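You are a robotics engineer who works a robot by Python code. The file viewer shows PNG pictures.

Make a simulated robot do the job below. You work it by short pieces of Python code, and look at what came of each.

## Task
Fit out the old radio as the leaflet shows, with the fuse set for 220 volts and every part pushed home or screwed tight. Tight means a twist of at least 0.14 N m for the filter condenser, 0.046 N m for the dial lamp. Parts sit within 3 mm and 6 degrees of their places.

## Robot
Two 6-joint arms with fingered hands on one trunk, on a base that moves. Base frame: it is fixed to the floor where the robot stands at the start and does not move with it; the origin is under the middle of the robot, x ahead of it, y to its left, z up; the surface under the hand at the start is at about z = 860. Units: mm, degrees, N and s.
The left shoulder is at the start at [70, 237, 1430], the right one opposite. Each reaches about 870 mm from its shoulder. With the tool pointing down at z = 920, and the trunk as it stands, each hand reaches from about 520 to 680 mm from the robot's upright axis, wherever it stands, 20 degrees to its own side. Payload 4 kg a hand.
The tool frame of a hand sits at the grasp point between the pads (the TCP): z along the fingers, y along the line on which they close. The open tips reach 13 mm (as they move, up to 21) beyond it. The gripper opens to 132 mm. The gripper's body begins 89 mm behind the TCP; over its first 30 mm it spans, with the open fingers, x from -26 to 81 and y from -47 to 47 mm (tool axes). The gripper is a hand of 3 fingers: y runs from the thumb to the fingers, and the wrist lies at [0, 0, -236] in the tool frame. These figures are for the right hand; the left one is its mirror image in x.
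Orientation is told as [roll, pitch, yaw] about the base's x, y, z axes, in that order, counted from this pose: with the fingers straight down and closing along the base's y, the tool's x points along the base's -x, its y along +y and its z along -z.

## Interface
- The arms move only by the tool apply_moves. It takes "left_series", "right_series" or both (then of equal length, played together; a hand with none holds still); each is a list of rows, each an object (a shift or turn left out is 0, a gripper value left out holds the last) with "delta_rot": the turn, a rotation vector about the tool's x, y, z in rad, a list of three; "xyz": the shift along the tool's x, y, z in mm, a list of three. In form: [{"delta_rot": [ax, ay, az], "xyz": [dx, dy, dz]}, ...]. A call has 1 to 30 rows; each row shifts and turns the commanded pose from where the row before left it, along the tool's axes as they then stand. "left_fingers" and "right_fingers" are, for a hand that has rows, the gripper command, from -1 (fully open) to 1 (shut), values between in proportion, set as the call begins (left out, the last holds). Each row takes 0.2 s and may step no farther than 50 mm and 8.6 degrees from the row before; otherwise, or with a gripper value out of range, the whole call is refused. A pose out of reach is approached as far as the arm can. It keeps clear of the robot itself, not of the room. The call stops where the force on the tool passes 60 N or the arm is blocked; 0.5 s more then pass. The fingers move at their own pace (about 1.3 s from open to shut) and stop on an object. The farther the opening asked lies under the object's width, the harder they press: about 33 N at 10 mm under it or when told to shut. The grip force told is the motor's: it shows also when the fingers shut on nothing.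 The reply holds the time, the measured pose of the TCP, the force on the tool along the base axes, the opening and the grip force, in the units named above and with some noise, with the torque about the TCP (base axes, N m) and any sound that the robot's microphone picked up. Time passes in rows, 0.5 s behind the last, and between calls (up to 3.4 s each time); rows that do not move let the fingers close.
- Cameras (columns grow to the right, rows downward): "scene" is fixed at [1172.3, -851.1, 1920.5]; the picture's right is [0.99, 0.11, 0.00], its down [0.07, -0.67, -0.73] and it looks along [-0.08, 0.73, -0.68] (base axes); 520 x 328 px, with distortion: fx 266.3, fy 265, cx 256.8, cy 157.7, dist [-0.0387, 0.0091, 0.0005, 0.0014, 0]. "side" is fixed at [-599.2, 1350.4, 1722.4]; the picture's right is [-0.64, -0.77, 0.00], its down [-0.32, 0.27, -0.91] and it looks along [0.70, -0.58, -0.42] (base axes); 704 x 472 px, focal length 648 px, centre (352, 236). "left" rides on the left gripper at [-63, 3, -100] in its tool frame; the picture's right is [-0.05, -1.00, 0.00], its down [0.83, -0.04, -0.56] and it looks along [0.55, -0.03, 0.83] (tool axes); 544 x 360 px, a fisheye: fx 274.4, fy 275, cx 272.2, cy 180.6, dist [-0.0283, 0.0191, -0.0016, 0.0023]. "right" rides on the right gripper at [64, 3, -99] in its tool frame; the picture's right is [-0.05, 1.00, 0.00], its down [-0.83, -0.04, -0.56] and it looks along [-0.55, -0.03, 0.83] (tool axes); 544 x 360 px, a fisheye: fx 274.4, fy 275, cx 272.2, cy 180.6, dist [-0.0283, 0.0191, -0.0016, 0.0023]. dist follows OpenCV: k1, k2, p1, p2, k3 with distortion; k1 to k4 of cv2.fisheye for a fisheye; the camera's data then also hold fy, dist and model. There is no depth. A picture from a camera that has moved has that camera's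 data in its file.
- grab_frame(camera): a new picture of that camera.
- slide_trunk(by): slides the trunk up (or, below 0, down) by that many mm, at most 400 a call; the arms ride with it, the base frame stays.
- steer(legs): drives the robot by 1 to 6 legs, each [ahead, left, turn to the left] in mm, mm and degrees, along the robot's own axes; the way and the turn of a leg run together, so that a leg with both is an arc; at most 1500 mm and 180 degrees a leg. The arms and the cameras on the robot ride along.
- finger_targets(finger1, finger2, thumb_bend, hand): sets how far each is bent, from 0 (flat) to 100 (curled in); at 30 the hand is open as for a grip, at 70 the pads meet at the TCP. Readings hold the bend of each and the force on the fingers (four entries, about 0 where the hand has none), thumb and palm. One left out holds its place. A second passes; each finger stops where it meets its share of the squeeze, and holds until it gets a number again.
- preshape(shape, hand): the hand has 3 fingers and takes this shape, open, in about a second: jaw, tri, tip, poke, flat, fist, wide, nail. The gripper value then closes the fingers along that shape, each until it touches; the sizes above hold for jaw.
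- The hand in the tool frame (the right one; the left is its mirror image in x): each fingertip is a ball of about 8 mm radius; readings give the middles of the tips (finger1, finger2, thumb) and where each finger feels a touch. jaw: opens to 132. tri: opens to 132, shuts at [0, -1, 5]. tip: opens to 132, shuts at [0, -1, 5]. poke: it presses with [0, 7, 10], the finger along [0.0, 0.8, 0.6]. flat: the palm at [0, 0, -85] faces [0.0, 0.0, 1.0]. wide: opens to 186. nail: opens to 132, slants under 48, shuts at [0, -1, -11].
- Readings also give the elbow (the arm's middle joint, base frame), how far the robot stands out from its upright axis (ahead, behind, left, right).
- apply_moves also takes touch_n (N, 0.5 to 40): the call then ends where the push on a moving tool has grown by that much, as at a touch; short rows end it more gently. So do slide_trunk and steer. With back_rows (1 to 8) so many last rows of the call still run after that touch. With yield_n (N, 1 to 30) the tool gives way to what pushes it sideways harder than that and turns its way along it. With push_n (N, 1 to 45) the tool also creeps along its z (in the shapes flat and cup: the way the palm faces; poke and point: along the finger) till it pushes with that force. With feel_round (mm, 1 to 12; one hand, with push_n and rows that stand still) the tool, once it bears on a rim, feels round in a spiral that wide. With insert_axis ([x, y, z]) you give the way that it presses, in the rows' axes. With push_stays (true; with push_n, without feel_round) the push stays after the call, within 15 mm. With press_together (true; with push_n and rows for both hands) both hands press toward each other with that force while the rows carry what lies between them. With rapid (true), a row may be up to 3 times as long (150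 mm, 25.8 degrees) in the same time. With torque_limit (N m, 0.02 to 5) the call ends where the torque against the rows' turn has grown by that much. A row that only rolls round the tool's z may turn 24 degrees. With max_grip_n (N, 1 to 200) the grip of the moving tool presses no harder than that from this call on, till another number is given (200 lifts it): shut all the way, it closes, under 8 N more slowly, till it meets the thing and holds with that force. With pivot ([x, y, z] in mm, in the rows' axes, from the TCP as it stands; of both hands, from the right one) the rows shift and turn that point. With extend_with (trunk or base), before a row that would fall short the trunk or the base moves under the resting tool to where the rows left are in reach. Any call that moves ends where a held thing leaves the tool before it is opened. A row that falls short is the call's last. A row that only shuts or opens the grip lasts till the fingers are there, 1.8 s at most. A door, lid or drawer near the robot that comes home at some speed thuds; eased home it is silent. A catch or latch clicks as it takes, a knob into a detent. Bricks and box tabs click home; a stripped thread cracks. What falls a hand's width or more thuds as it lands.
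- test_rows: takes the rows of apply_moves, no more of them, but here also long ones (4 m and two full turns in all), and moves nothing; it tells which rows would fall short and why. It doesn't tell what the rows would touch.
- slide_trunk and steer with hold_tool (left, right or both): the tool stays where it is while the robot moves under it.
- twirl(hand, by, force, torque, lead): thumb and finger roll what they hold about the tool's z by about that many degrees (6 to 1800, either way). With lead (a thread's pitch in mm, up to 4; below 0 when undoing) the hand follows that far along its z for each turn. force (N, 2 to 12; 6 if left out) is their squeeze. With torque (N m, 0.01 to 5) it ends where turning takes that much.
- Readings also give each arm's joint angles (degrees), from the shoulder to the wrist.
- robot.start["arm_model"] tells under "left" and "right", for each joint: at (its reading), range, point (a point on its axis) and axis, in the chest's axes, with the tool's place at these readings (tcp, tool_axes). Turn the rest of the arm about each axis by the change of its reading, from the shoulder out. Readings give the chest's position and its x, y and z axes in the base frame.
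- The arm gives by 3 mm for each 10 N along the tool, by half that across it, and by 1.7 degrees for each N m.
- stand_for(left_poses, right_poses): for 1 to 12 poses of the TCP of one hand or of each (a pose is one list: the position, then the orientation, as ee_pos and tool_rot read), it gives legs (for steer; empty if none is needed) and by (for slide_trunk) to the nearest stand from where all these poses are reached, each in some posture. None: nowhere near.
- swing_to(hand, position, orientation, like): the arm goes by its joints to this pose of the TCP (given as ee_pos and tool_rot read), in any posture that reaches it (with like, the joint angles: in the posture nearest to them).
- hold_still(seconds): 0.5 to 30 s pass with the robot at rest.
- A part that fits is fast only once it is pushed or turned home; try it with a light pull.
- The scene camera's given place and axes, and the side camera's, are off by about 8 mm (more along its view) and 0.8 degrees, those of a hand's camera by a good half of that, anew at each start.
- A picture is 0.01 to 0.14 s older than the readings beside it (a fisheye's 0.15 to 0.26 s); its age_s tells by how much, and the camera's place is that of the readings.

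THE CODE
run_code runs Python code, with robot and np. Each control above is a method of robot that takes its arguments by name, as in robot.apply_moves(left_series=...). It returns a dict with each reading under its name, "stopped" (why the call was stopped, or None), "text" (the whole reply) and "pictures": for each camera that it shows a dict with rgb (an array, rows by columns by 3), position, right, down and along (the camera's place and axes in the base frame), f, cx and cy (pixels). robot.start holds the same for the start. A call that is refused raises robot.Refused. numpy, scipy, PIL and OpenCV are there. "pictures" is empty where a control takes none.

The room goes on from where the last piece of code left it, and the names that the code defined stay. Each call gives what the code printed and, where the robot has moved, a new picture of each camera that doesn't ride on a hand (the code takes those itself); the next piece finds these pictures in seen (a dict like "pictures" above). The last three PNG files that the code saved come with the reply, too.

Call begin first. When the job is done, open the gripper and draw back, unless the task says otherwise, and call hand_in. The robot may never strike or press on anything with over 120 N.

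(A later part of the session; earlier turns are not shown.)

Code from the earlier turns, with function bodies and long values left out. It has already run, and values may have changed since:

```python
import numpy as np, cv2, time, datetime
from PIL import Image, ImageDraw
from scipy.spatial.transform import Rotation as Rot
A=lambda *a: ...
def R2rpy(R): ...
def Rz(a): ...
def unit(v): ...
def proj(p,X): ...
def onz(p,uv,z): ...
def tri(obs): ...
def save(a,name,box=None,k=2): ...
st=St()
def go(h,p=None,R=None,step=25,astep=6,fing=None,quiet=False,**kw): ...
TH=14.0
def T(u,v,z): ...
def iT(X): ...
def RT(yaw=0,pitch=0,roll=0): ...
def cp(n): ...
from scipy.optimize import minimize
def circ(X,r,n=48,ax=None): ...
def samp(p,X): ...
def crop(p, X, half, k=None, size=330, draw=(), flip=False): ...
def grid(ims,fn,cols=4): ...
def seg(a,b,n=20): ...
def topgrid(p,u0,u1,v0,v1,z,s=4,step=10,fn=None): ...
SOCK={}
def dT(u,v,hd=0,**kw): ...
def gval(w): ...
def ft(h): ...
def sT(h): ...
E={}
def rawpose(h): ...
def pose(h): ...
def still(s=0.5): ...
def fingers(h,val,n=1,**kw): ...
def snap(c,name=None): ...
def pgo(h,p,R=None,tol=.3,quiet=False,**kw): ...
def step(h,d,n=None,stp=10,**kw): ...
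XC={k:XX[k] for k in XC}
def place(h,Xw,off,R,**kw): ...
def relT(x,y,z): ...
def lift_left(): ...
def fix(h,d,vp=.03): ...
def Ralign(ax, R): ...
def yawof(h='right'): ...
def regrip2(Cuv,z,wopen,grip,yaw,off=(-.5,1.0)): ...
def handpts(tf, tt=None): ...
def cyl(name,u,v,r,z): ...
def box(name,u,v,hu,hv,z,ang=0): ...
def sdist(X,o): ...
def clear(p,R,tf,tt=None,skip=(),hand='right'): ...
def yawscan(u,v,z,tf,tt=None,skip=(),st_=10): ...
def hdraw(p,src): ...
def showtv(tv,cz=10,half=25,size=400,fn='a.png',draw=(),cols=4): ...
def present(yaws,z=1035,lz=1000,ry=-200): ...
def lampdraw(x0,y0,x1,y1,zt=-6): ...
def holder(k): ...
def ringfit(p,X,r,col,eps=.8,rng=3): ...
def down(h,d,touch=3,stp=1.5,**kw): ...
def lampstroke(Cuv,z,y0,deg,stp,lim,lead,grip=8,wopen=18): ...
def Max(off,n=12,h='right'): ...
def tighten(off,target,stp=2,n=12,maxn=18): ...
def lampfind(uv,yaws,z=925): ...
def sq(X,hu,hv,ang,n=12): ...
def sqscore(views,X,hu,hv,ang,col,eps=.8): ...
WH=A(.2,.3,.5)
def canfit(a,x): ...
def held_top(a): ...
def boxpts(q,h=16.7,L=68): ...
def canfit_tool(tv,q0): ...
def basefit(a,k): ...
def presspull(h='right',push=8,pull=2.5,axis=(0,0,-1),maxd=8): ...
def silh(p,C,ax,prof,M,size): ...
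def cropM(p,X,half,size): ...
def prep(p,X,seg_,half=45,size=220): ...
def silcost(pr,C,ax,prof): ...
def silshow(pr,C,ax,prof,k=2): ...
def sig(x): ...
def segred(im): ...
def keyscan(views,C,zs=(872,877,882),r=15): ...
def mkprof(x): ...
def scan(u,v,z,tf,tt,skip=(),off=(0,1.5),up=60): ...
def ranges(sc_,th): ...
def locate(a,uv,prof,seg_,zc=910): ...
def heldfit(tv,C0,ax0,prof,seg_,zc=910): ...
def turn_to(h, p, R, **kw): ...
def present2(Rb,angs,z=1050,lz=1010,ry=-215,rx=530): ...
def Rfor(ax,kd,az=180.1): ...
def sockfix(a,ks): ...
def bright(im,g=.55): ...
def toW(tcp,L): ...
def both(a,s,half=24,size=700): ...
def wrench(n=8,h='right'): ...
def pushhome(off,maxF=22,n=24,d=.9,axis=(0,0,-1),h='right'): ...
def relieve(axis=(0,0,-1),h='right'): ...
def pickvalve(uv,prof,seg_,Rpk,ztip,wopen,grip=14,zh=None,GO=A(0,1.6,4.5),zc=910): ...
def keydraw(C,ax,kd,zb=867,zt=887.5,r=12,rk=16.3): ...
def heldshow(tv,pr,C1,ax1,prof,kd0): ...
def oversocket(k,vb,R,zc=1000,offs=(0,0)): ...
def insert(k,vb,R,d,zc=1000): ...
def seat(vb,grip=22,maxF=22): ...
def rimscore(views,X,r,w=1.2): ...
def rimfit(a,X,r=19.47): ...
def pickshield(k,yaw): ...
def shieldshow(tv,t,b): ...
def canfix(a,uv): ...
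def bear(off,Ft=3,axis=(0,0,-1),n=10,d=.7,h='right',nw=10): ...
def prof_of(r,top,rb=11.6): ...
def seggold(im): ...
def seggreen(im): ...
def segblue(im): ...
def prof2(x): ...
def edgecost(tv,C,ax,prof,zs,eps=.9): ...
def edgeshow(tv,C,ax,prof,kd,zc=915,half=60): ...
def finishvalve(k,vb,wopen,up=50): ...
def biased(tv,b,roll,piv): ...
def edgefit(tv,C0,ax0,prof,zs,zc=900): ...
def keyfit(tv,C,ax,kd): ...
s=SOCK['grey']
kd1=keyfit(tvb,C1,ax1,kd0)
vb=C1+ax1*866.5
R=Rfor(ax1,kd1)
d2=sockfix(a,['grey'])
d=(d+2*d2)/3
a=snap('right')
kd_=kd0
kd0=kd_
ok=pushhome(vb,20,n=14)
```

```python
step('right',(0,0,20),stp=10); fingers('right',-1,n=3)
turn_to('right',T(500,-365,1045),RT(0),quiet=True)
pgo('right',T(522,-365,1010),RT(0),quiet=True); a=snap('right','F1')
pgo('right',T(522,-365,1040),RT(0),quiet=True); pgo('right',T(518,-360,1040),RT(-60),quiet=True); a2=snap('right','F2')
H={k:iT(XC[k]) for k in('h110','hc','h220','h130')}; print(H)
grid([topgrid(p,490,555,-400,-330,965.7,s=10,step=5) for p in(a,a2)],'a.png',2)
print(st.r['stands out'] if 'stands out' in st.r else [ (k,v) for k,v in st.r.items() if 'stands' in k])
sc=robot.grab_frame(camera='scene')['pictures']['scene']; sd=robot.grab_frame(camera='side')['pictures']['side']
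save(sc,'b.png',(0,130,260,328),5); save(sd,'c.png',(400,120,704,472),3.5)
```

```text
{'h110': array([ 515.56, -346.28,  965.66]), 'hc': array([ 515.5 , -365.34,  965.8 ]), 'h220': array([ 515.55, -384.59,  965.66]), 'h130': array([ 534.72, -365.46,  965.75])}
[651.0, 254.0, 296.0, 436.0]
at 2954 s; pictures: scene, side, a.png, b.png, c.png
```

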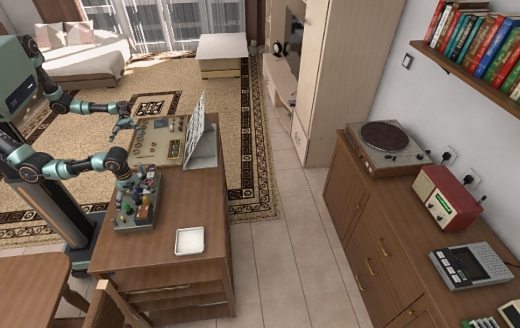

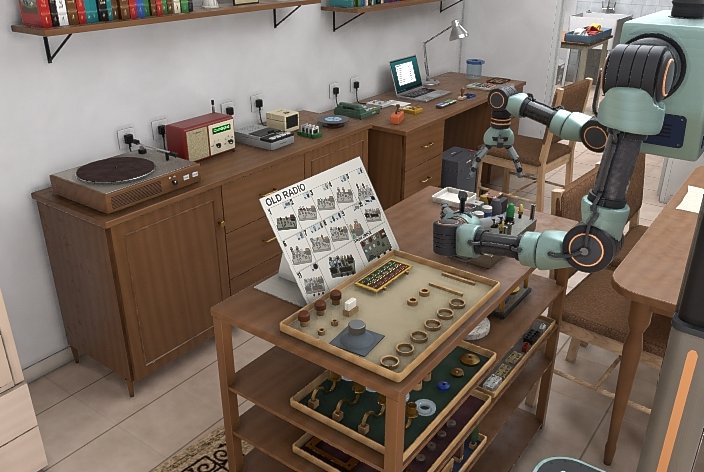

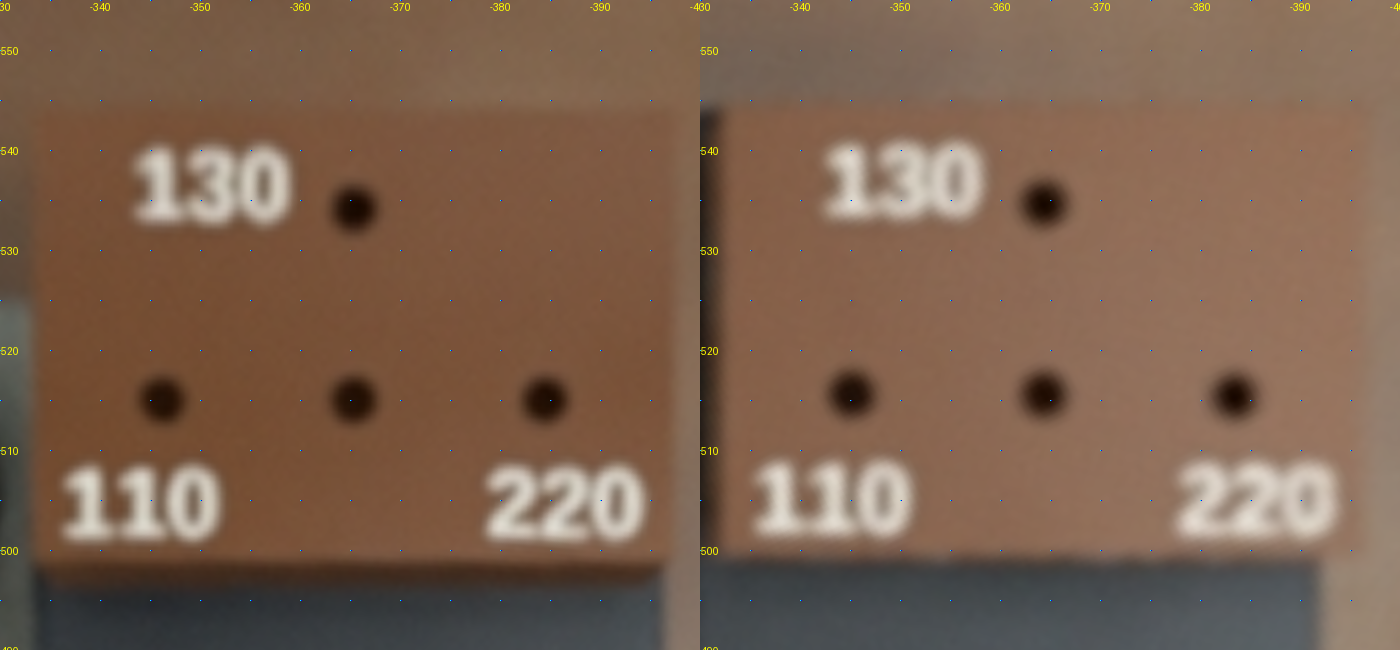

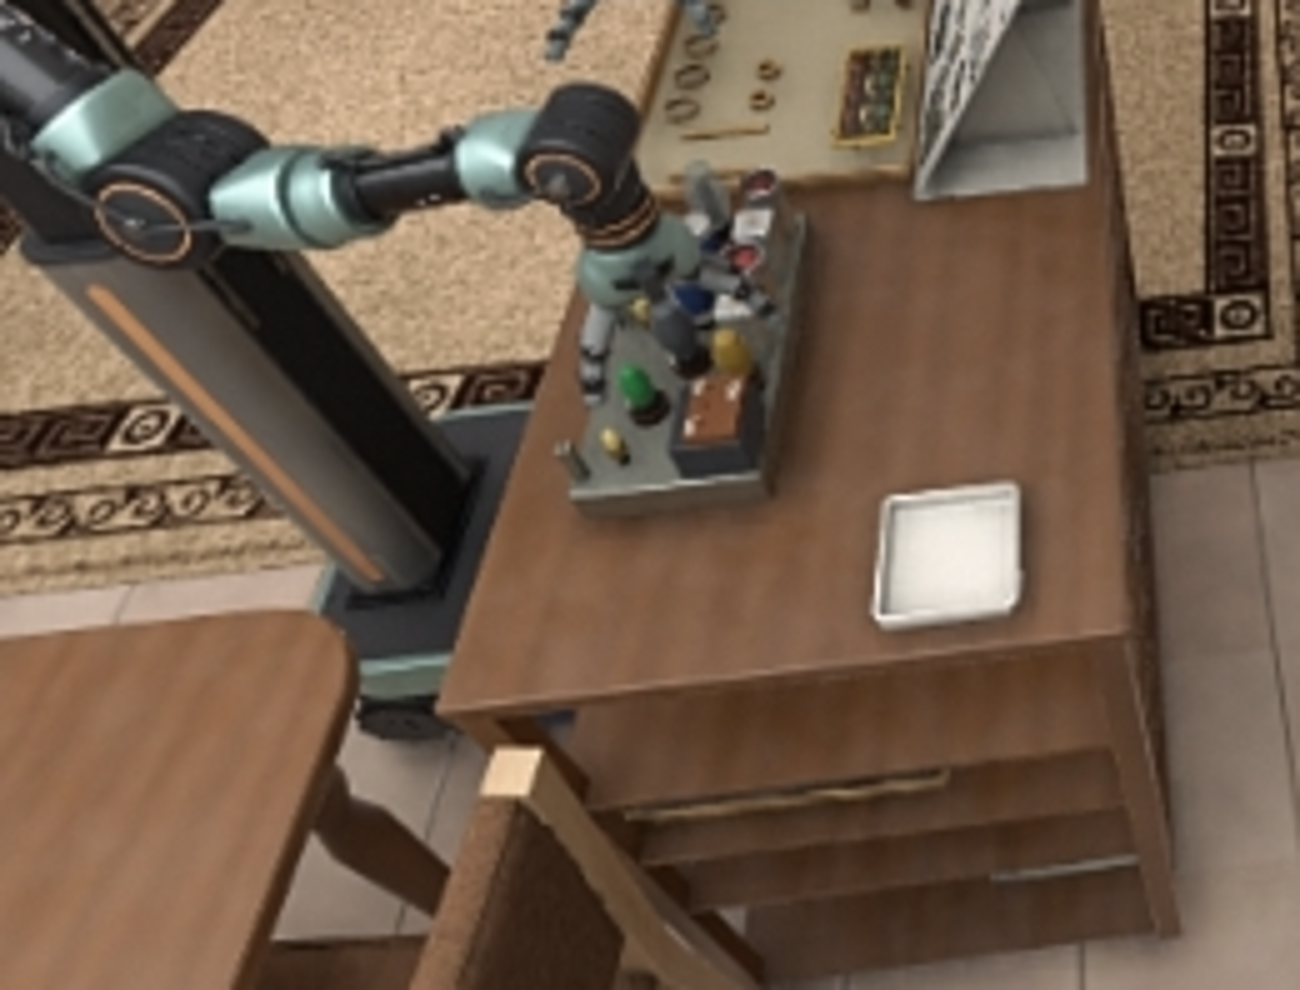

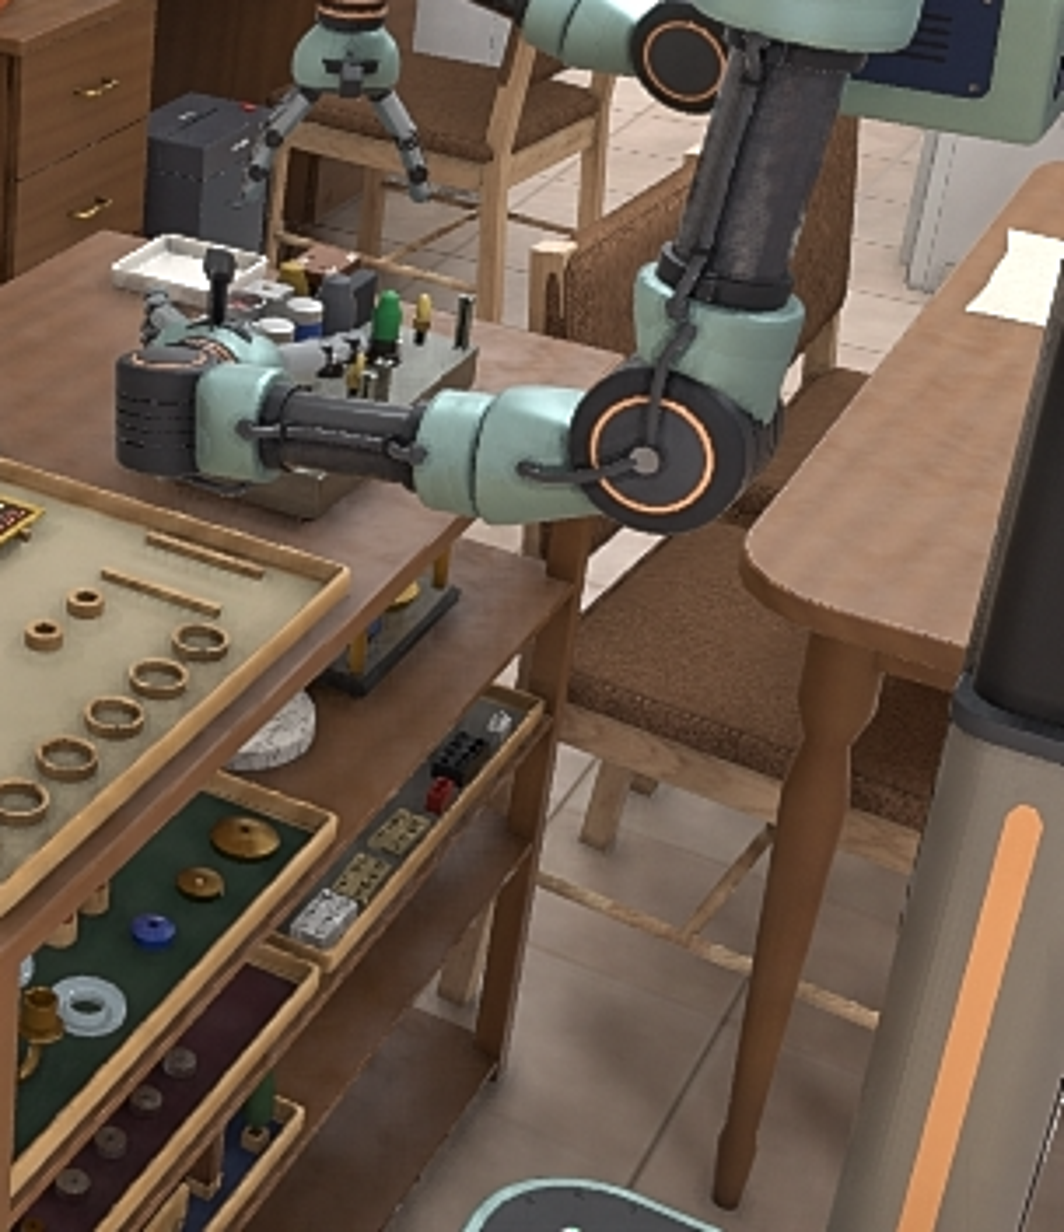

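```python
X,e=tri([(sc,(69,258)),(sd,(616,279))]); print(iT(X),e)
for uv in[(0,258),(30,255),(60,252),(72,267),(60,296),(47,326)]: print(uv,iT(onz(sc,uv,X[2])))
for uv in[(698,166),(640,240),(614,275),(640,300),(676,310)]: print(uv,iT(onz(sd,uv,X[2])))
X2,e=tri([(sc,(103,284)),(sd,(558,190))]); print('chair post',iT(X2),e)
uv=(560.8,347.7); L=[]
for n in st.pics:
    if 'hand' not in st.pics[n]: continue
    p=cp(n); Xf=T(*uv,895); c=proj(p,Xf)[0]; d=Xf-p['position']
    if 15<c[0]<530 and 15<c[1]<345 and d@p['along']>0 and np.linalg.norm(d)<300: L.append((int(np.linalg.norm(d)),n))
L.sort(); print(L)
grid([crop(cp(n),T(*uv,885),35,size=330) for _,n in L[:10]],'a.png',5)
```

```text
[ 138.56 -431.42  765.47] [2.8, 3.7]
(0, 258) [-176.44 -389.92  765.47]
(30, 255) [ -40.86 -391.6   765.47]
(60, 252) [  96.21 -393.18  765.47]
(72, 267) [ 179.89 -476.72  765.47]
(60, 296) [ 174.01 -601.78  765.47]
(47, 326) [ 166.41 -712.76  765.47]
(698, 166) [  146.24 -1777.92   765.47]
(640, 240) [ 147.04 -782.41  765.47]
(614, 275) [ 143.7  -465.99  765.47]
(640, 300) [  37.47 -353.91  765.47]
(676, 310) [ -59.3  -356.1   765.47]
chair post [ 418.85 -649.95  929.18] [1.9, 1.8]
[(179, 'V3'), (185, 'V2'), (214, 'V1'), (218, 'U3'), (227, 'L3b'), (235, 'U4'), (240, 'U2'), (245, 'U8'), (267, 'U1'), (276, 'T3'), (299, 'U6')]
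at 2954 s; pictures: a.png
```

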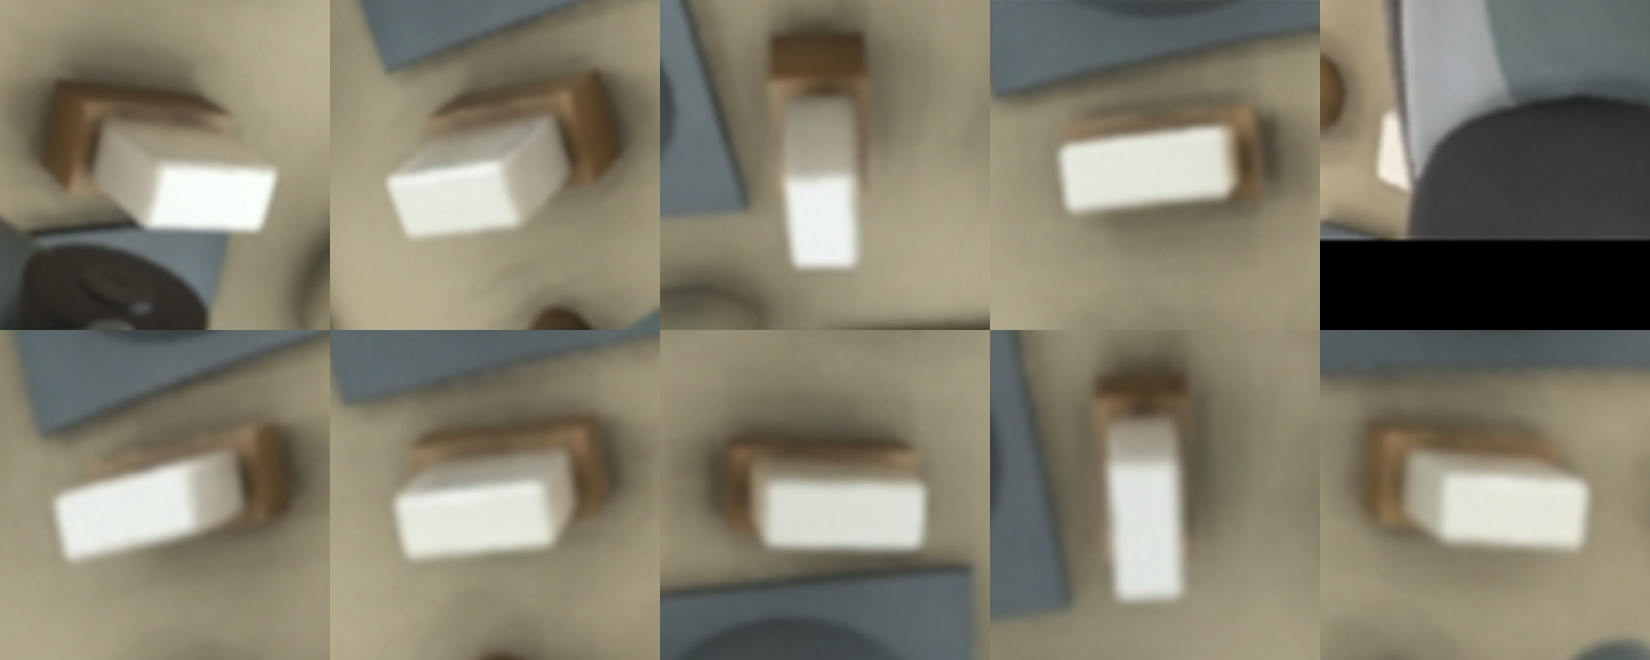

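```python
print(WH)
vs=[cp(n) for n in('V3','V2','V1','U3','U4','U2','U8','U1','T3')]
f_=lambda x:-sqscore(vs,T(x[0],x[1],x[2]),x[3],x[4],x[5],WH)
x0=A(560.8,347.7,901,6.5,16.5,0); xf=minimize(f_,x0,method='Nelder-Mead',options=dict(initial_simplex=x0+np.vstack([np.zeros(6),np.eye(6)]),xatol=.02)).x; print(xf)
grid([crop(p,T(*xf[:2],888),30,size=330,draw=[sq(T(*xf[:3]),xf[3],xf[4],xf[5]),sq(T(xf[0],xf[1],881),xf[3],xf[4],xf[5])]) for p in vs[:8]],'a.png',4)
R=RT(-90+xf[5]); print([clear(T(xf[0],xf[1],z),R,tf,tf+1,('fuse',)) for z in(899,901) for tf in(15,20)])
pgo('right',relT(500,-290,1056),RT(-90),quiet=True); lift_left()
dT(0,640)
```

```text
[0.2 0.3 0.5]
[560.32 347.1  900.36   6.63  15.63   0.12]
[(1.7, 'knobA'), (-0.5, 'knobA'), (3.4, 'knobA'), (1.1, 'knobA')]
base [-151.7  618.    13.4]
base uv [  2.31 636.34]
at 2962 s; pictures: scene, side, a.png
```

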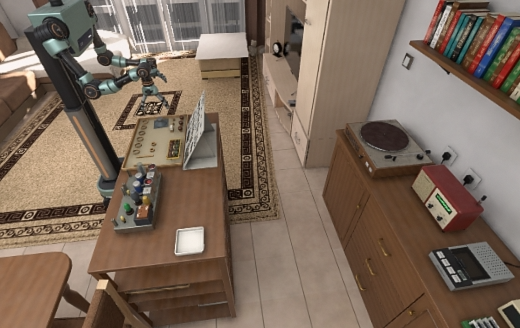

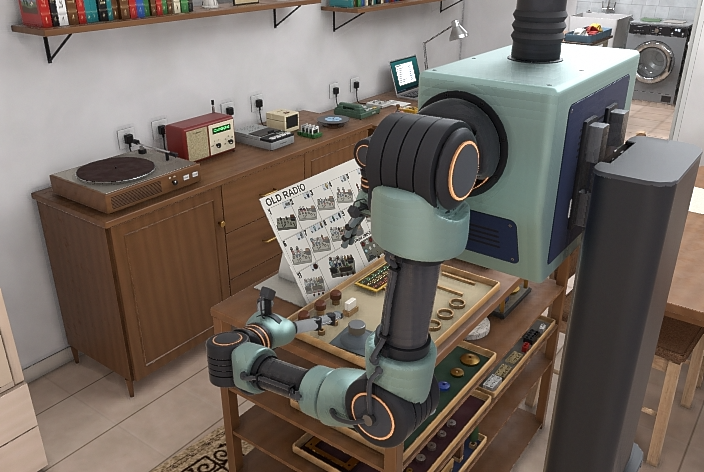

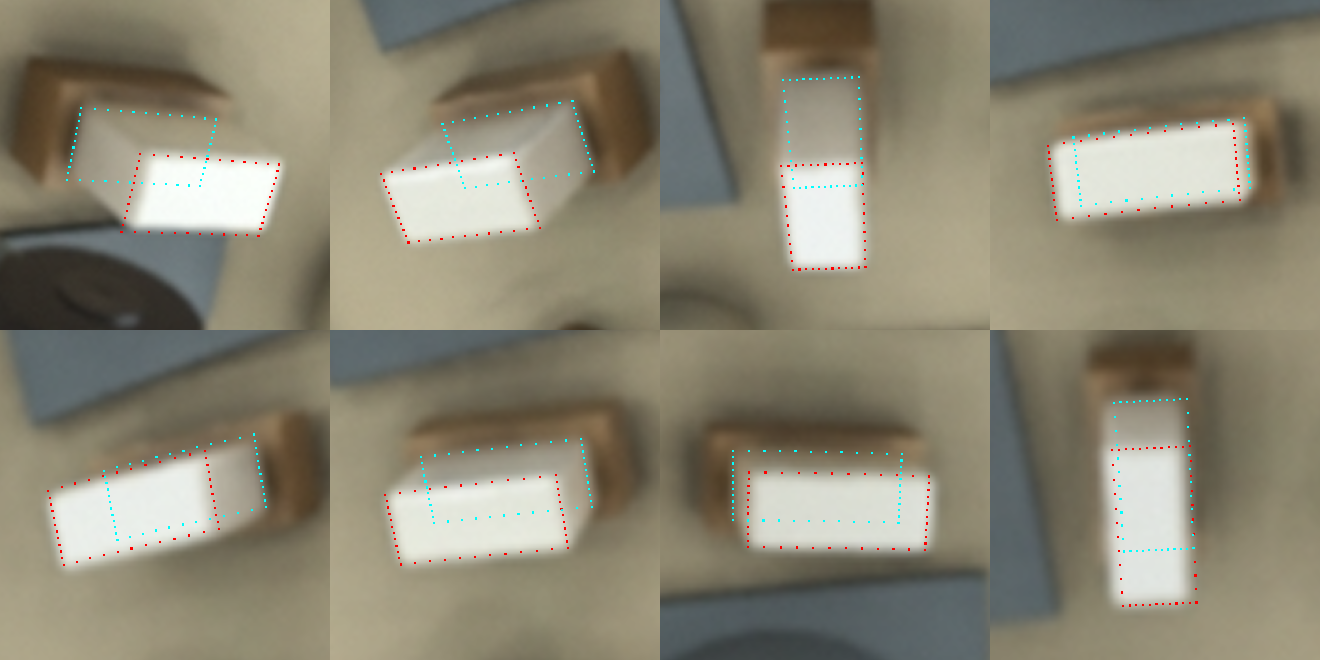

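```python
def fusefix(a,X,ang):
    f_=lambda d:-sqscore([a],T(X[0]+d[0],X[1]+d[1],X[2]),6.6,15.6,ang+d[2],WH)
    return minimize(f_,[0,0,0],method='Nelder-Mead',options=dict(initial_simplex=np.vstack([np.zeros(3),np.eye(3)]),xatol=.02)).x
R=RT(-90); fingers('right',gval(23),n=3)
pgo('right',T(xf[0],xf[1],960),R,quiet=True); pgo('right',T(xf[0],xf[1],922),R,quiet=True)
a=snap('right'); d=fusefix(a,xf[:3],0); print(d); ft('right')
grid([crop(a,T(*xf[:3]),40,size=600,draw=[sq(T(xf[0]+d[0],xf[1]+d[1],xf[2]),6.6,15.6,d[2])])],'a.png',1)
```

```text
[ 0.64 -0.05 -1.86]
 w 22.5 g 0.0 tips [[12.2, 20.3, 6.0], [-12.2, 19.2, 4.9], [0.2, -21.1, 4.1]] ff [0.1, 0.1, 0.1, 0.0, 0.1, 0.0] {}
at 2970 s; pictures: scene, side, a.png
```

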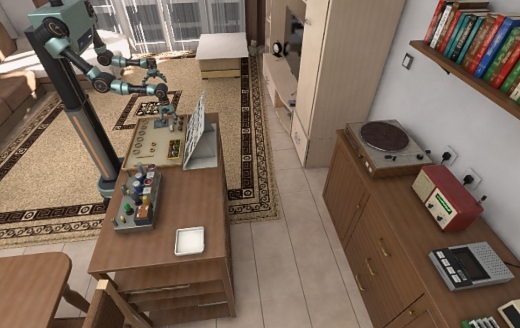

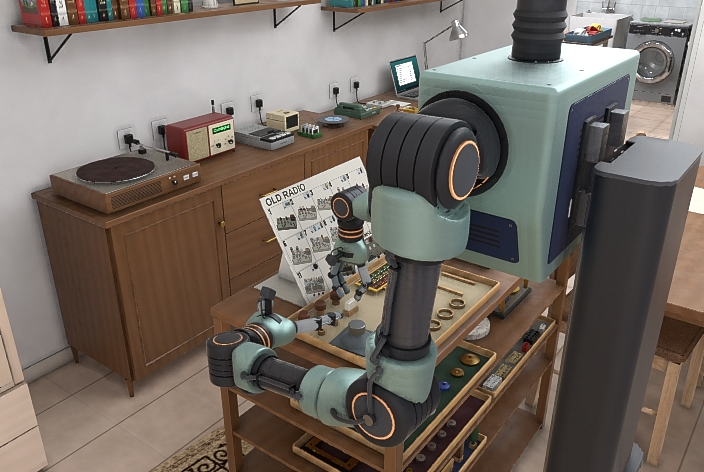

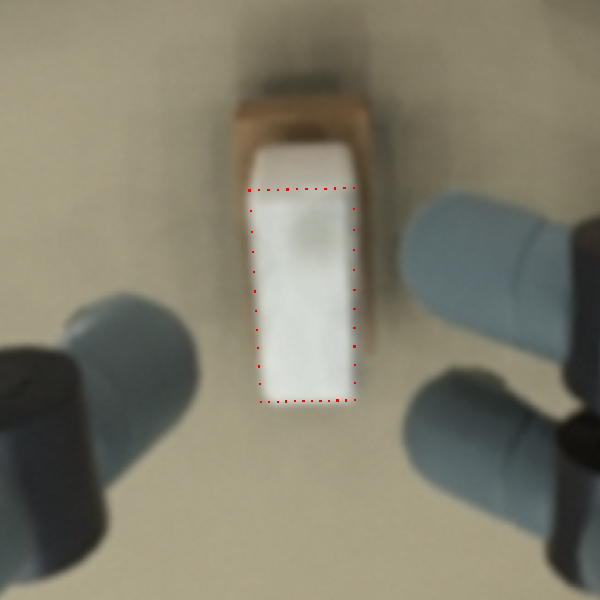

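```python
R=RT(-90.7); fix('right',-T(.4,-.3,0))
pgo('right',T(xf[0],xf[1],915),R,quiet=True)
r=go('right',T(xf[0],xf[1],899),R,step=2,touch_n=2,quiet=True); still(); sT('right'); ft('right')
if not r['stopped']:
    tcp0=pose('right')
    fingers('right',1,n=3,max_grip_n=14); still(2); sT('right'); ft('right')
    for i in range(4): step('right',(0,0,4),stp=1.5); still(.5); print(iT(st.r['right_mean force']))
    step('right',(0,0,100),stp=10); still(); ft('right')
    pgo('right',relT(510,-250,1040),R,quiet=True)
    tv=present2(RT(-90),[180-10,90,0,-90],z=1045,lz=1010,rx=500)
    showtv(tv,cz=15,half=28,size=380,cols=5)
```

```text
right t 2973.9 uvz [560.4 347.1 898.9] rpy [  0.    0.  -90.7] F [-1.2  0.9  0.1] M [0.058, -0.015, 0.01] w 22.5 g 0.1 q [ 30   4   0  47   4 -78  -3]
 w 22.5 g 0.1 tips [[12.2, 20.3, 6.0], [-12.2, 19.2, 4.9], [0.2, -21.1, 4.1]] ff [0.1, 0.0, 0.0, 0.0, 0.0, 0.0] {}
right t 2977.3 uvz [560.4 347.1 898.9] rpy [  0.    0.  -90.7] F [-0.5  0.2 -0.1] M [-0.024, 0.027, 0.01] w 9.2 g 13.5 q [ 30   4   0  47   4 -78  -3]
 w 9.2 g 13.5 tips [[12.1, 10.8, 4.6], [-12.2, 12.1, 5.1], [0.7, -14.2, 3.8]] ff [7.0, 6.8, 0.1, 0.1, 13.4, 0.0] {'right_touch': [[10.5, 5.2, 4.8], [-12.8, 6.6, 5.3], [0.1, -9.4, 3.8]]}
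[ 0.68  0.1  -0.23]
[ 0.64 -0.09 -0.02]
[ 0.22  0.07 -0.34]
[-0.17  0.32  0.12]
 w 9.2 g 13.9 tips [[12.1, 10.8, 4.6], [-12.2, 12.1, 5.1], [0.7, -14.2, 3.8]] ff [6.9, 6.6, 0.0, 0.1, 13.5, 0.0] {'right_touch': [[11.3, 5.8, 4.9], [-12.4, 6.5, 5.0], [-0.5, -8.3, 4.2]]}
at 3007 s; pictures: scene, side, a.png
```

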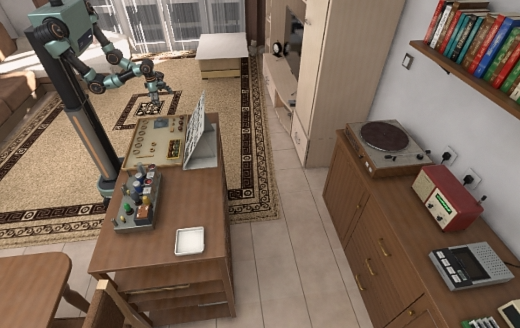

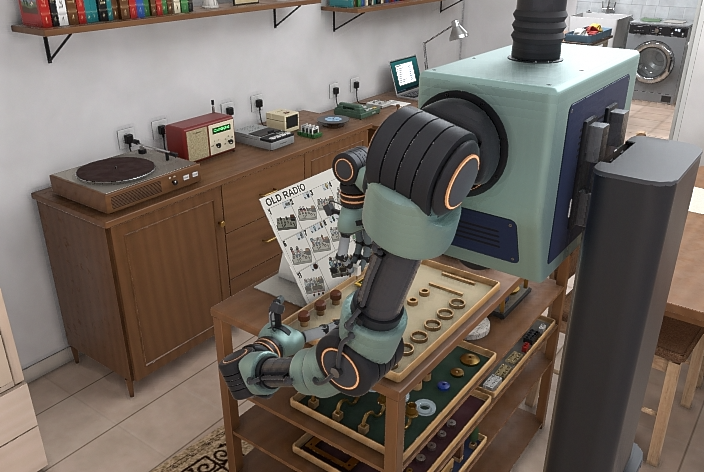

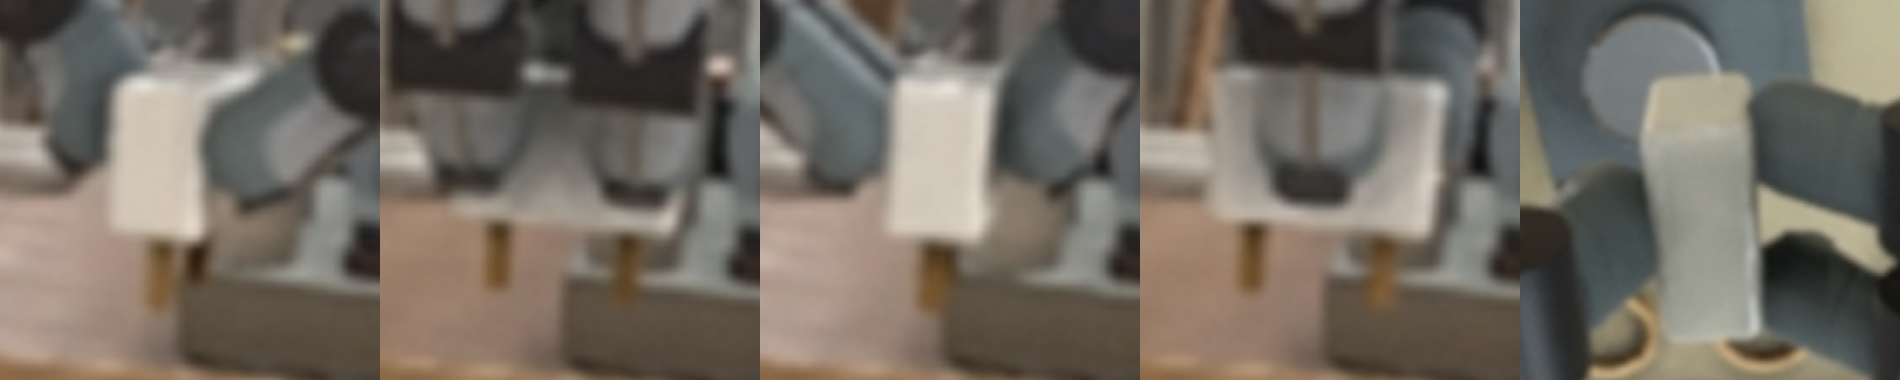

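```python
def linescore(p,a,b,n=12,eps=.7,off=0):
    X=seg(a,b,n); t=unit(A(b)-A(a)); N=np.cross(X-p['position'],t); N/=np.linalg.norm(N,axis=1)[:,None]
    u,ok=samp(p,X+N*(off-eps)); v,_=samp(p,X+N*(off+eps)); return (np.sqrt(np.linalg.norm(u-v,axis=1)+3)*ok).mean()
def fpose(x): return A(x[0],x[1],x[2]),Rot.from_rotvec(np.radians(A(x[3],x[4],x[5])*3)).as_matrix()
HX,HY,HZ,PL,PR_=15.5,6.5,21,10,1.9
def fusecost(x,tv,tr):
    o,Q=fpose(x); W=lambda *q:o+Q@A(*q); t=0
    for p in biased(tv,x[6],x[7]/35,A(0,0,20)):
        p['position']=p['position']+A(0,0,x[8]); c=Q.T@(p['position']-o)
        if abs(c[1])>abs(c[0]):
            sy=np.sign(c[1])
            for sx in(-1,1):
                for sg in(-1,1): t+=linescore(p,W(sx*9.55,0,HZ+3),W(sx*9.55,0,HZ+PL-1),off=sg*PR_)
            t+=linescore(p,W(-13,sy*HY,HZ),W(13,sy*HY,HZ))
            if sy<0:
                for sx in(-1,1): t+=linescore(p,W(sx*HX,sy*HY,3),W(sx*HX,sy*HY,HZ-1))
        else:
            sx=np.sign(c[0])
            for sg in(-1,1): t+=linescore(p,W(sx*9.55,0,HZ+3),W(sx*9.55,0,HZ+PL-1),off=sg*PR_)+linescore(p,W(sx*HX,sg*HY,2),W(sx*HX,sg*HY,HZ-1))
            t+=.5*linescore(p,W(sx*HX,-5,HZ),W(sx*HX,5,HZ))
    for sg in(-1,1): t+=linescore(tr,W(-14,sg*HY,0),W(14,sg*HY,0),eps=.4)
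    t+=linescore(tr,W(-HX,-5,0),W(-HX,5,0),eps=.4)+linescore(tr,W(HX,-5,HZ),W(HX,5,HZ),eps=.4)
    return -t+.5*x[7]**2+.5*x[8]**2
def fusedraw(o,Q):
    W=lambda *q:o+Q@A(*q); E_=[]
    for z in(0,HZ):
        c=[W(sx*HX,sy*HY,z) for sx,sy in((1,1),(1,-1),(-1,-1),(-1,1),(1,1))]; E_+=[seg(c[i],c[i+1],8) for i in range(4)]
    return [np.vstack(E_),np.vstack([circ(W(sx*9.55,0,z),PR_,10,Q[:,2]) for sx in(-1,1) for z in(HZ+PL,HZ+4)])]
for p in tv: samp(p,A(0,0,0)[None])
best=None
for b0 in(0,1,2):
  for y0 in(-1.5,-.5):
    x0=A(0,y0,-1.5,0,0,0,b0,0,0); s_=minimize(fusecost,x0,args=(tv[:4],tv[4]),method='Nelder-Mead',options=dict(initial_simplex=x0+np.vstack([np.zeros(9),np.eye(9)*.6]),xatol=.02,fatol=1e-3,maxfev=1500))
    print(round(s_.fun,2),s_.x.round(2))
    if best is None or s_.fun<best.fun: best=s_
x=best.x; fo,fQ=fpose(x); tvb=biased(tv[:4],x[6],x[7]/35,A(0,0,20))
for p in tvb: p['position']=p['position']+A(0,0,x[8])
showtv(tvb+[tv[4]],cz=15,half=24,size=380,cols=5,draw=fusedraw(fo,fQ)); print(fo+fQ@A(0,0,31))
```

```text
-183.16 [ 0.01 -0.45 -1.34 -0.51  0.31 -0.73  0.65  0.32  0.51]
-183.07 [ 0.13 -0.4  -1.43  0.11  0.15 -0.57  0.72 -0.15  0.49]
-183.17 [ 0.04 -0.45 -1.36 -0.49  0.28 -0.71  0.64  0.32  0.49]
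-183.07 [ 0.14 -0.4  -1.42  0.1   0.14 -0.54  0.72 -0.14  0.5 ]
-183.06 [ 0.1  -0.39 -1.35  0.1   0.16 -0.53  0.71 -0.14  0.55]
-182.51 [ 0.04 -0.06 -1.29  0.39  0.19 -0.53  0.71 -0.01  0.63]
[ 0.52  0.34 29.62]
at 3007 s; pictures: a.png
```

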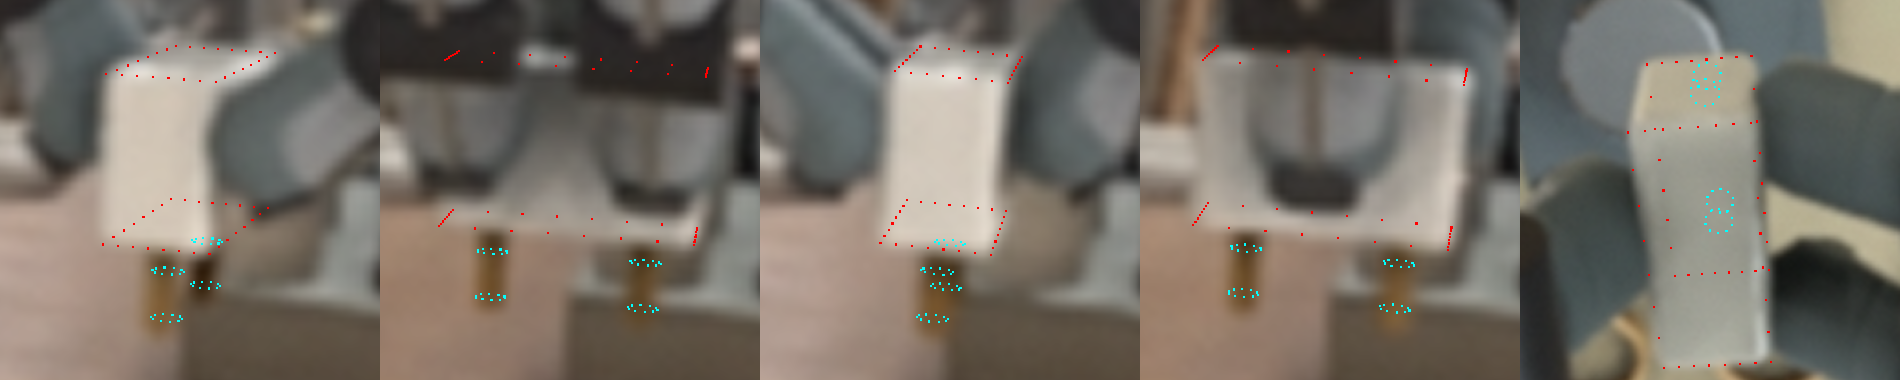

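```python
fo,fQ=fpose(A(.12,-.4,-1.4,0,.15,-.65)); fb=fo+fQ@A(0,0,33); R=RT(-90)@fQ.T; print(fb,R2rpy(Rz(-TH)@R))
FT=(H['hc']+H['h220'])/2; print(FT)
lift_left(); turn_to('right',relT(470,-320,1058),RT(-90),quiet=True)
dT(-30,-45)
def holefix(a,ks,z=965.7):
    out={}
    for k in ks:
        d,sc_=ringfit(a,T(*H[k][:2],z),2.4,-np.ones(3)/3,eps=1.,rng=3); out[k]=(d.round(2),round(sc_,1))
    return out
place('right',T(FT[0],FT[1]-22,1000),fb,R); a=snap('right'); o=holefix(a,H); print(o)
grid([crop(a,T(520,-365,966),45,size=700,draw=[circ(T(*H[k][:2],965.7),2.4,16) for k in H])],'a.png',1)
```

```text
[ 0.38 -0.4  31.6 ] [  0.01  -0.45 -91.95]
[ 515.53 -374.96  965.73]
base [-21.8 -48.4  13.5]
base uv [-32.86 -41.69]
right t 3021.7 uvz [ 515.8 -397.2 1031.6] rpy [  0.   -0.4 -92. ] F [ 0.   0.  -0.3] M [-0.012, 0.034, 0.03] w 9.1 g 13.8 q [  27   14    0   77   12 -104   -2]
{'h110': (array([1.16, 0.72]), np.float64(54.1)), 'hc': (array([1.08, 0.64]), np.float64(46.8)), 'h220': (array([1.01, 0.69]), np.float64(52.5)), 'h130': (array([1.09, 0.75]), np.float64(49.7))}
at 3022 s; pictures: scene, side, a.png
```

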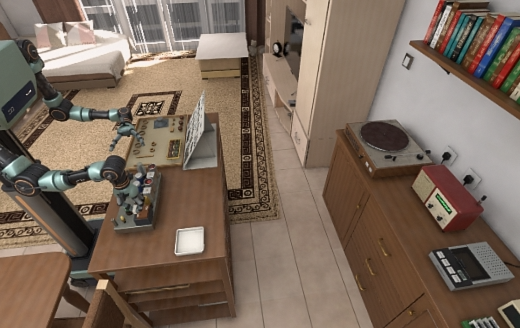

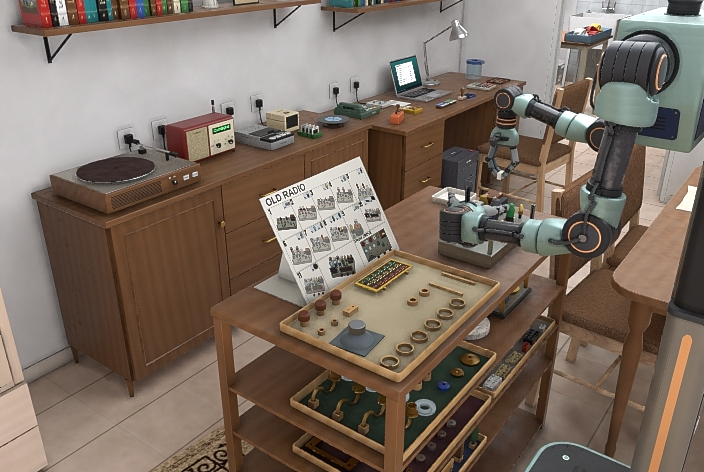

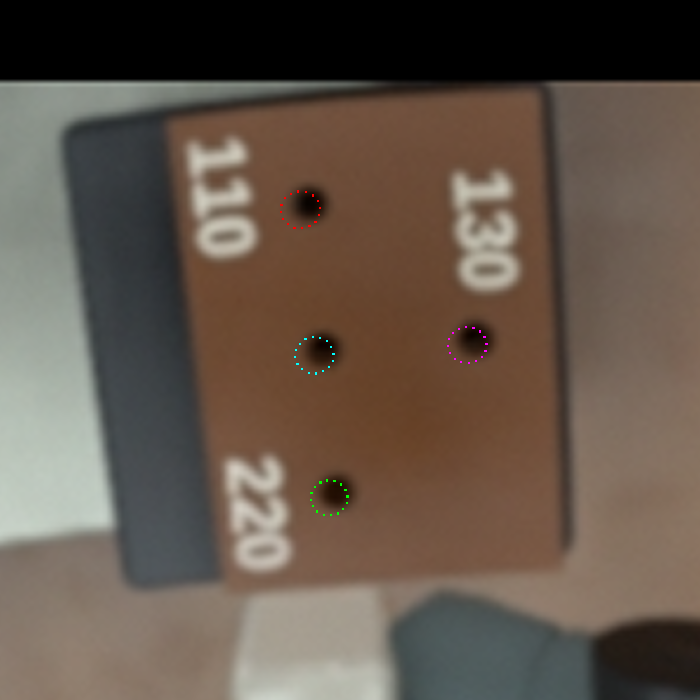

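```python
fix('right',-T(1.08,.7,0))
place('right',T(FT[0],FT[1],975),fb,R,quiet=True); place('right',T(FT[0],FT[1],969.5),fb,R)
a=snap('right'); o=holefix(a,['h110','h130']); print(o); d=np.mean([o[k][0] for k in o],0)
if np.linalg.norm(d)<1.5:
    fix('right',-T(*d,0)); place('right',T(FT[0],FT[1],968.5),fb,R,tol=.15)
    ok=pushhome(fb,3,n=12,d=.7)
a=snap('right')
grid([crop(a,T(520,-365,966),45,size=700,draw=[circ(T(*H[k][:2],965.7),2.4,16) for k in H]+toW(a['tcp'],fusedraw(fo,fQ)))],'a.png',1)
```

```text
right t 3024.1 uvz [ 515.9 -375.2 1001. ] rpy [  0.   -0.4 -92. ] F [ 0.2 -0.4 -0.4] M [0.019, -0.005, 0.0] w 9.1 g 14.0 q [ 26  10   0  73   8 -99  -2]
{'h110': (array([-1.4 ,  1.39]), np.float64(43.5)), 'h130': (array([-1.37,  1.23]), np.float64(35.8))}
at 3024 s; pictures: scene, side, a.png
```

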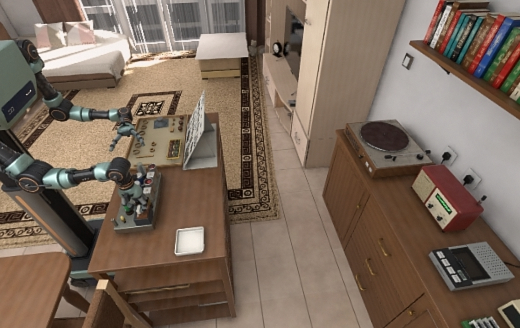

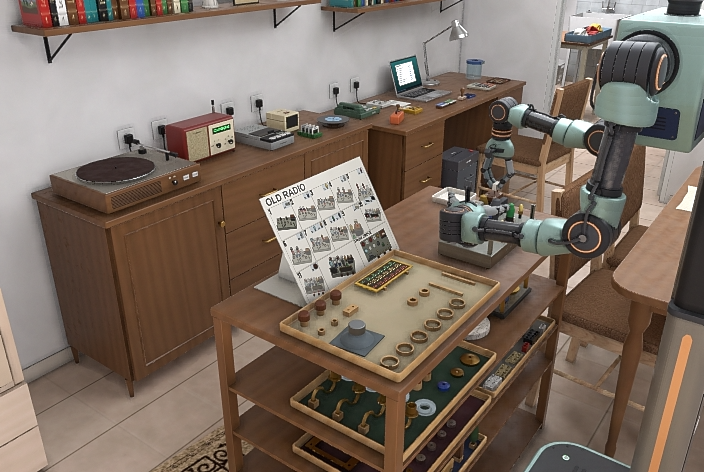

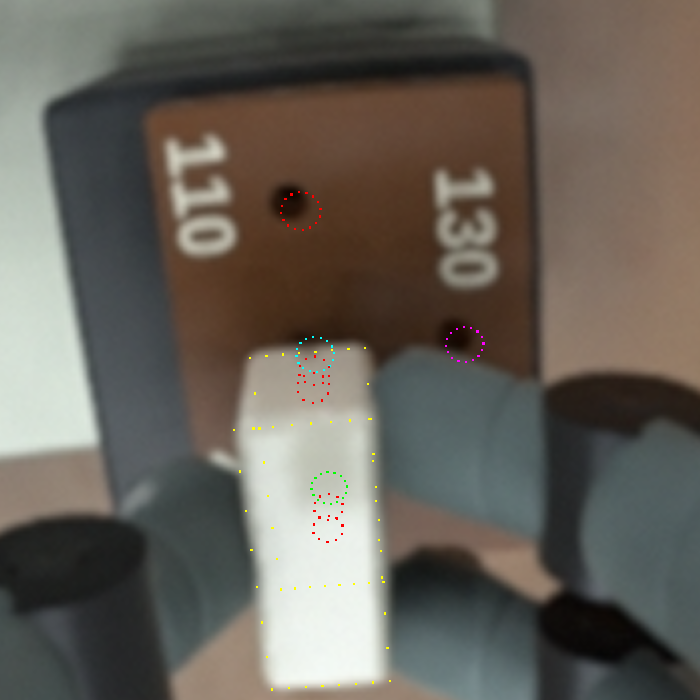

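```python
for it in range(4):
    still(.6); a=snap('right'); o=holefix(a,['h110','h130']); d=np.mean([o[k][0] for k in o],0); print(o, iT(pose('right')[0]), iT(rawpose('right')[0]))
    fix('right',-T(*d,0),vp=.005)
    tp,tR=pose('right'); e=iT(T(FT[0],FT[1],969)-(tp+tR@fb)); print('err',e)
    if np.linalg.norm(e[:2])<.3: break
    step('right',e); E['right']['vp']=.005
grid([crop(a,T(520,-365,966),45,size=700,draw=[circ(T(H[k][0]+d[0],H[k][1]+d[1],965.7),2.4,16) for k in H]+toW(a['tcp'],fusedraw(fo,fQ)))],'a.png',1)
```

```text
{'h110': (array([-1.34,  1.21]), np.float64(40.0)), 'h130': (array([-1.28,  1.18]), np.float64(34.1))} [ 515.9  -375.17 1001.05] [ 515.87 -375.56 1000.6 ]
err [-1.29  1.26 -0.44]
{'h110': (array([0.09, 0.27]), np.float64(38.9)), 'h130': (array([0.33, 0.46]), np.float64(34.0))} [ 515.93 -375.01 1000.54] [ 516.43 -374.15  999.9 ]
err [0.2  0.27 0.06]
{'h110': (array([ 0.28, -0.38]), np.float64(33.9)), 'h130': (array([ 0.62, -0.03]), np.float64(29.9))} [ 515.87 -375.   1000.64] [ 515.82 -374.1  1000.5 ]
err [ 0.5  -0.31 -0.04]
{'h110': (array([-0.27, -0.01]), np.float64(37.8)), 'h130': (array([0.  , 0.33]), np.float64(32.2))} [ 515.89 -375.01 1000.78] [ 515.58 -374.25 1003.2 ]
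err [-0.11  0.06 -0.18]
at 3028 s; pictures: scene, side, a.png
```

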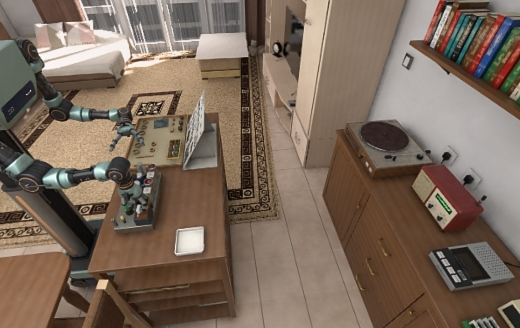

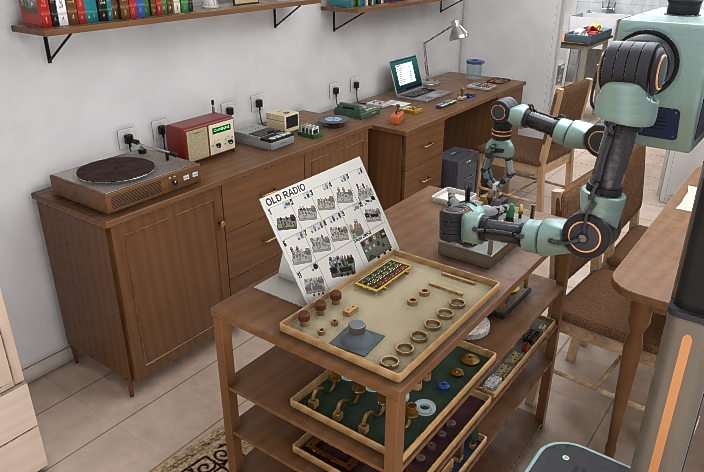

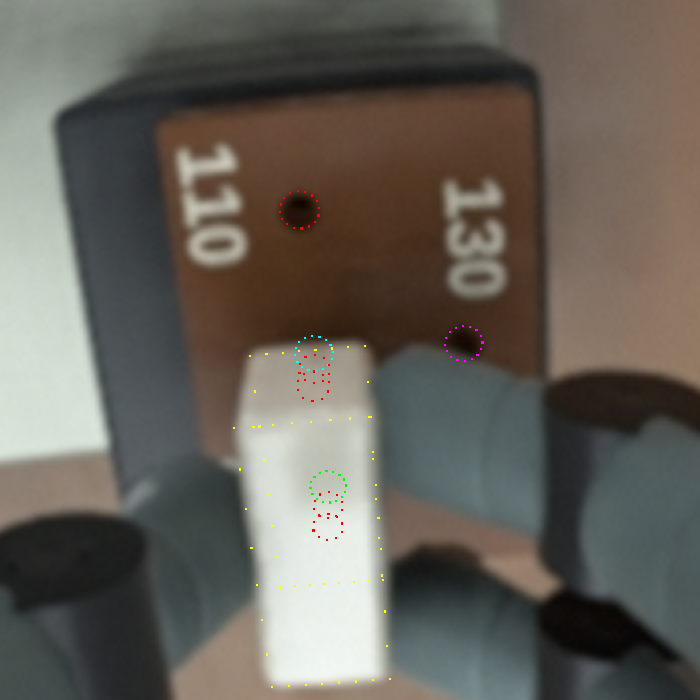

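```python
ok=pushhome(fb,4,n=16,d=.7); ft('right')
a=snap('right'); print(holefix(a,['h110','h130']))
grid([crop(a,T(520,-365,966),45,size=700,draw=[circ(T(H[k][0],H[k][1],965.7),2.4,16) for k in H]+toW(a['tcp'],fusedraw(fo,fQ)))],'a.png',1)
```

```text
0 [ 0.02 -0.22 -0.16] [ 515.7 -374.4  971.2] 9.1 14.0
1 [ 0.01  0.15 -0.25] [ 517.2 -372.4  967. ] 9.1 14.2
2 [ 0.16 -0.01  0.16] [ 517.2 -372.5  967. ] 8.9 14.3
3 [-0.03 -0.03  0.  ] [ 517.2 -372.5  967. ] 8.9 13.9
4 [ 0.48  0.2  -0.18] [ 516.7 -373.7  966.1] 8.9 14.0
5 [ 0.04  0.06 -0.45] [ 516.2 -373.8  965.7] 8.9 14.5
6 [-0.31 -0.23 -0.06] [ 516.6 -372.6  963.7] 8.9 13.8
7 [ 0.5  -0.9  -0.24] [ 516.5 -372.4  963.6] 8.9 14.4
8 [-0.44 -0.29  0.11] [ 516.7 -374.1  964.5] 8.9 14.3
9 [-0.72 -0.47  0.48] [ 516.6 -375.3  962.1] 8.6 13.9
10 [-0.25 -0.75  0.53] [ 516.2 -375.3  962. ] 8.6 13.7
11 [ 0.02 -0.13  0.11] [ 516.7 -374.8  962.2] 8.6 14.6
12 [-0.9  -0.    0.23] [ 516.7 -374.8  962.3] 8.6 14.9
13 [-0.32 -0.39  0.51] [ 518.  -373.7  960.8] 8.6 14.2
14 [-0.23 -0.37  0.07] [ 518.  -373.7  960.9] 8.6 13.8
15 [-0.94 -0.03  0.53] [ 517.2 -374.5  957.3] 9.1 14.0
 w 9.1 g 14.0 tips [[11.3, 11.7, 5.1], [-12.2, 12.1, 5.1], [0.7, -14.2, 3.8]] ff [6.3, 7.0, 0.0, 0.0, 14.2, 0.0] {'right_touch': [[11.2, 5.9, 5.6], [-12.0, 6.3, 5.0], [-0.3, -6.8, 4.4]]}
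{'h110': (array([0.11, 1.4 ]), np.float64(41.8)), 'h130': (array([-0.87,  6.1 ]), np.float64(23.4))}
at 3043 s; pictures: scene, side, a.png
```

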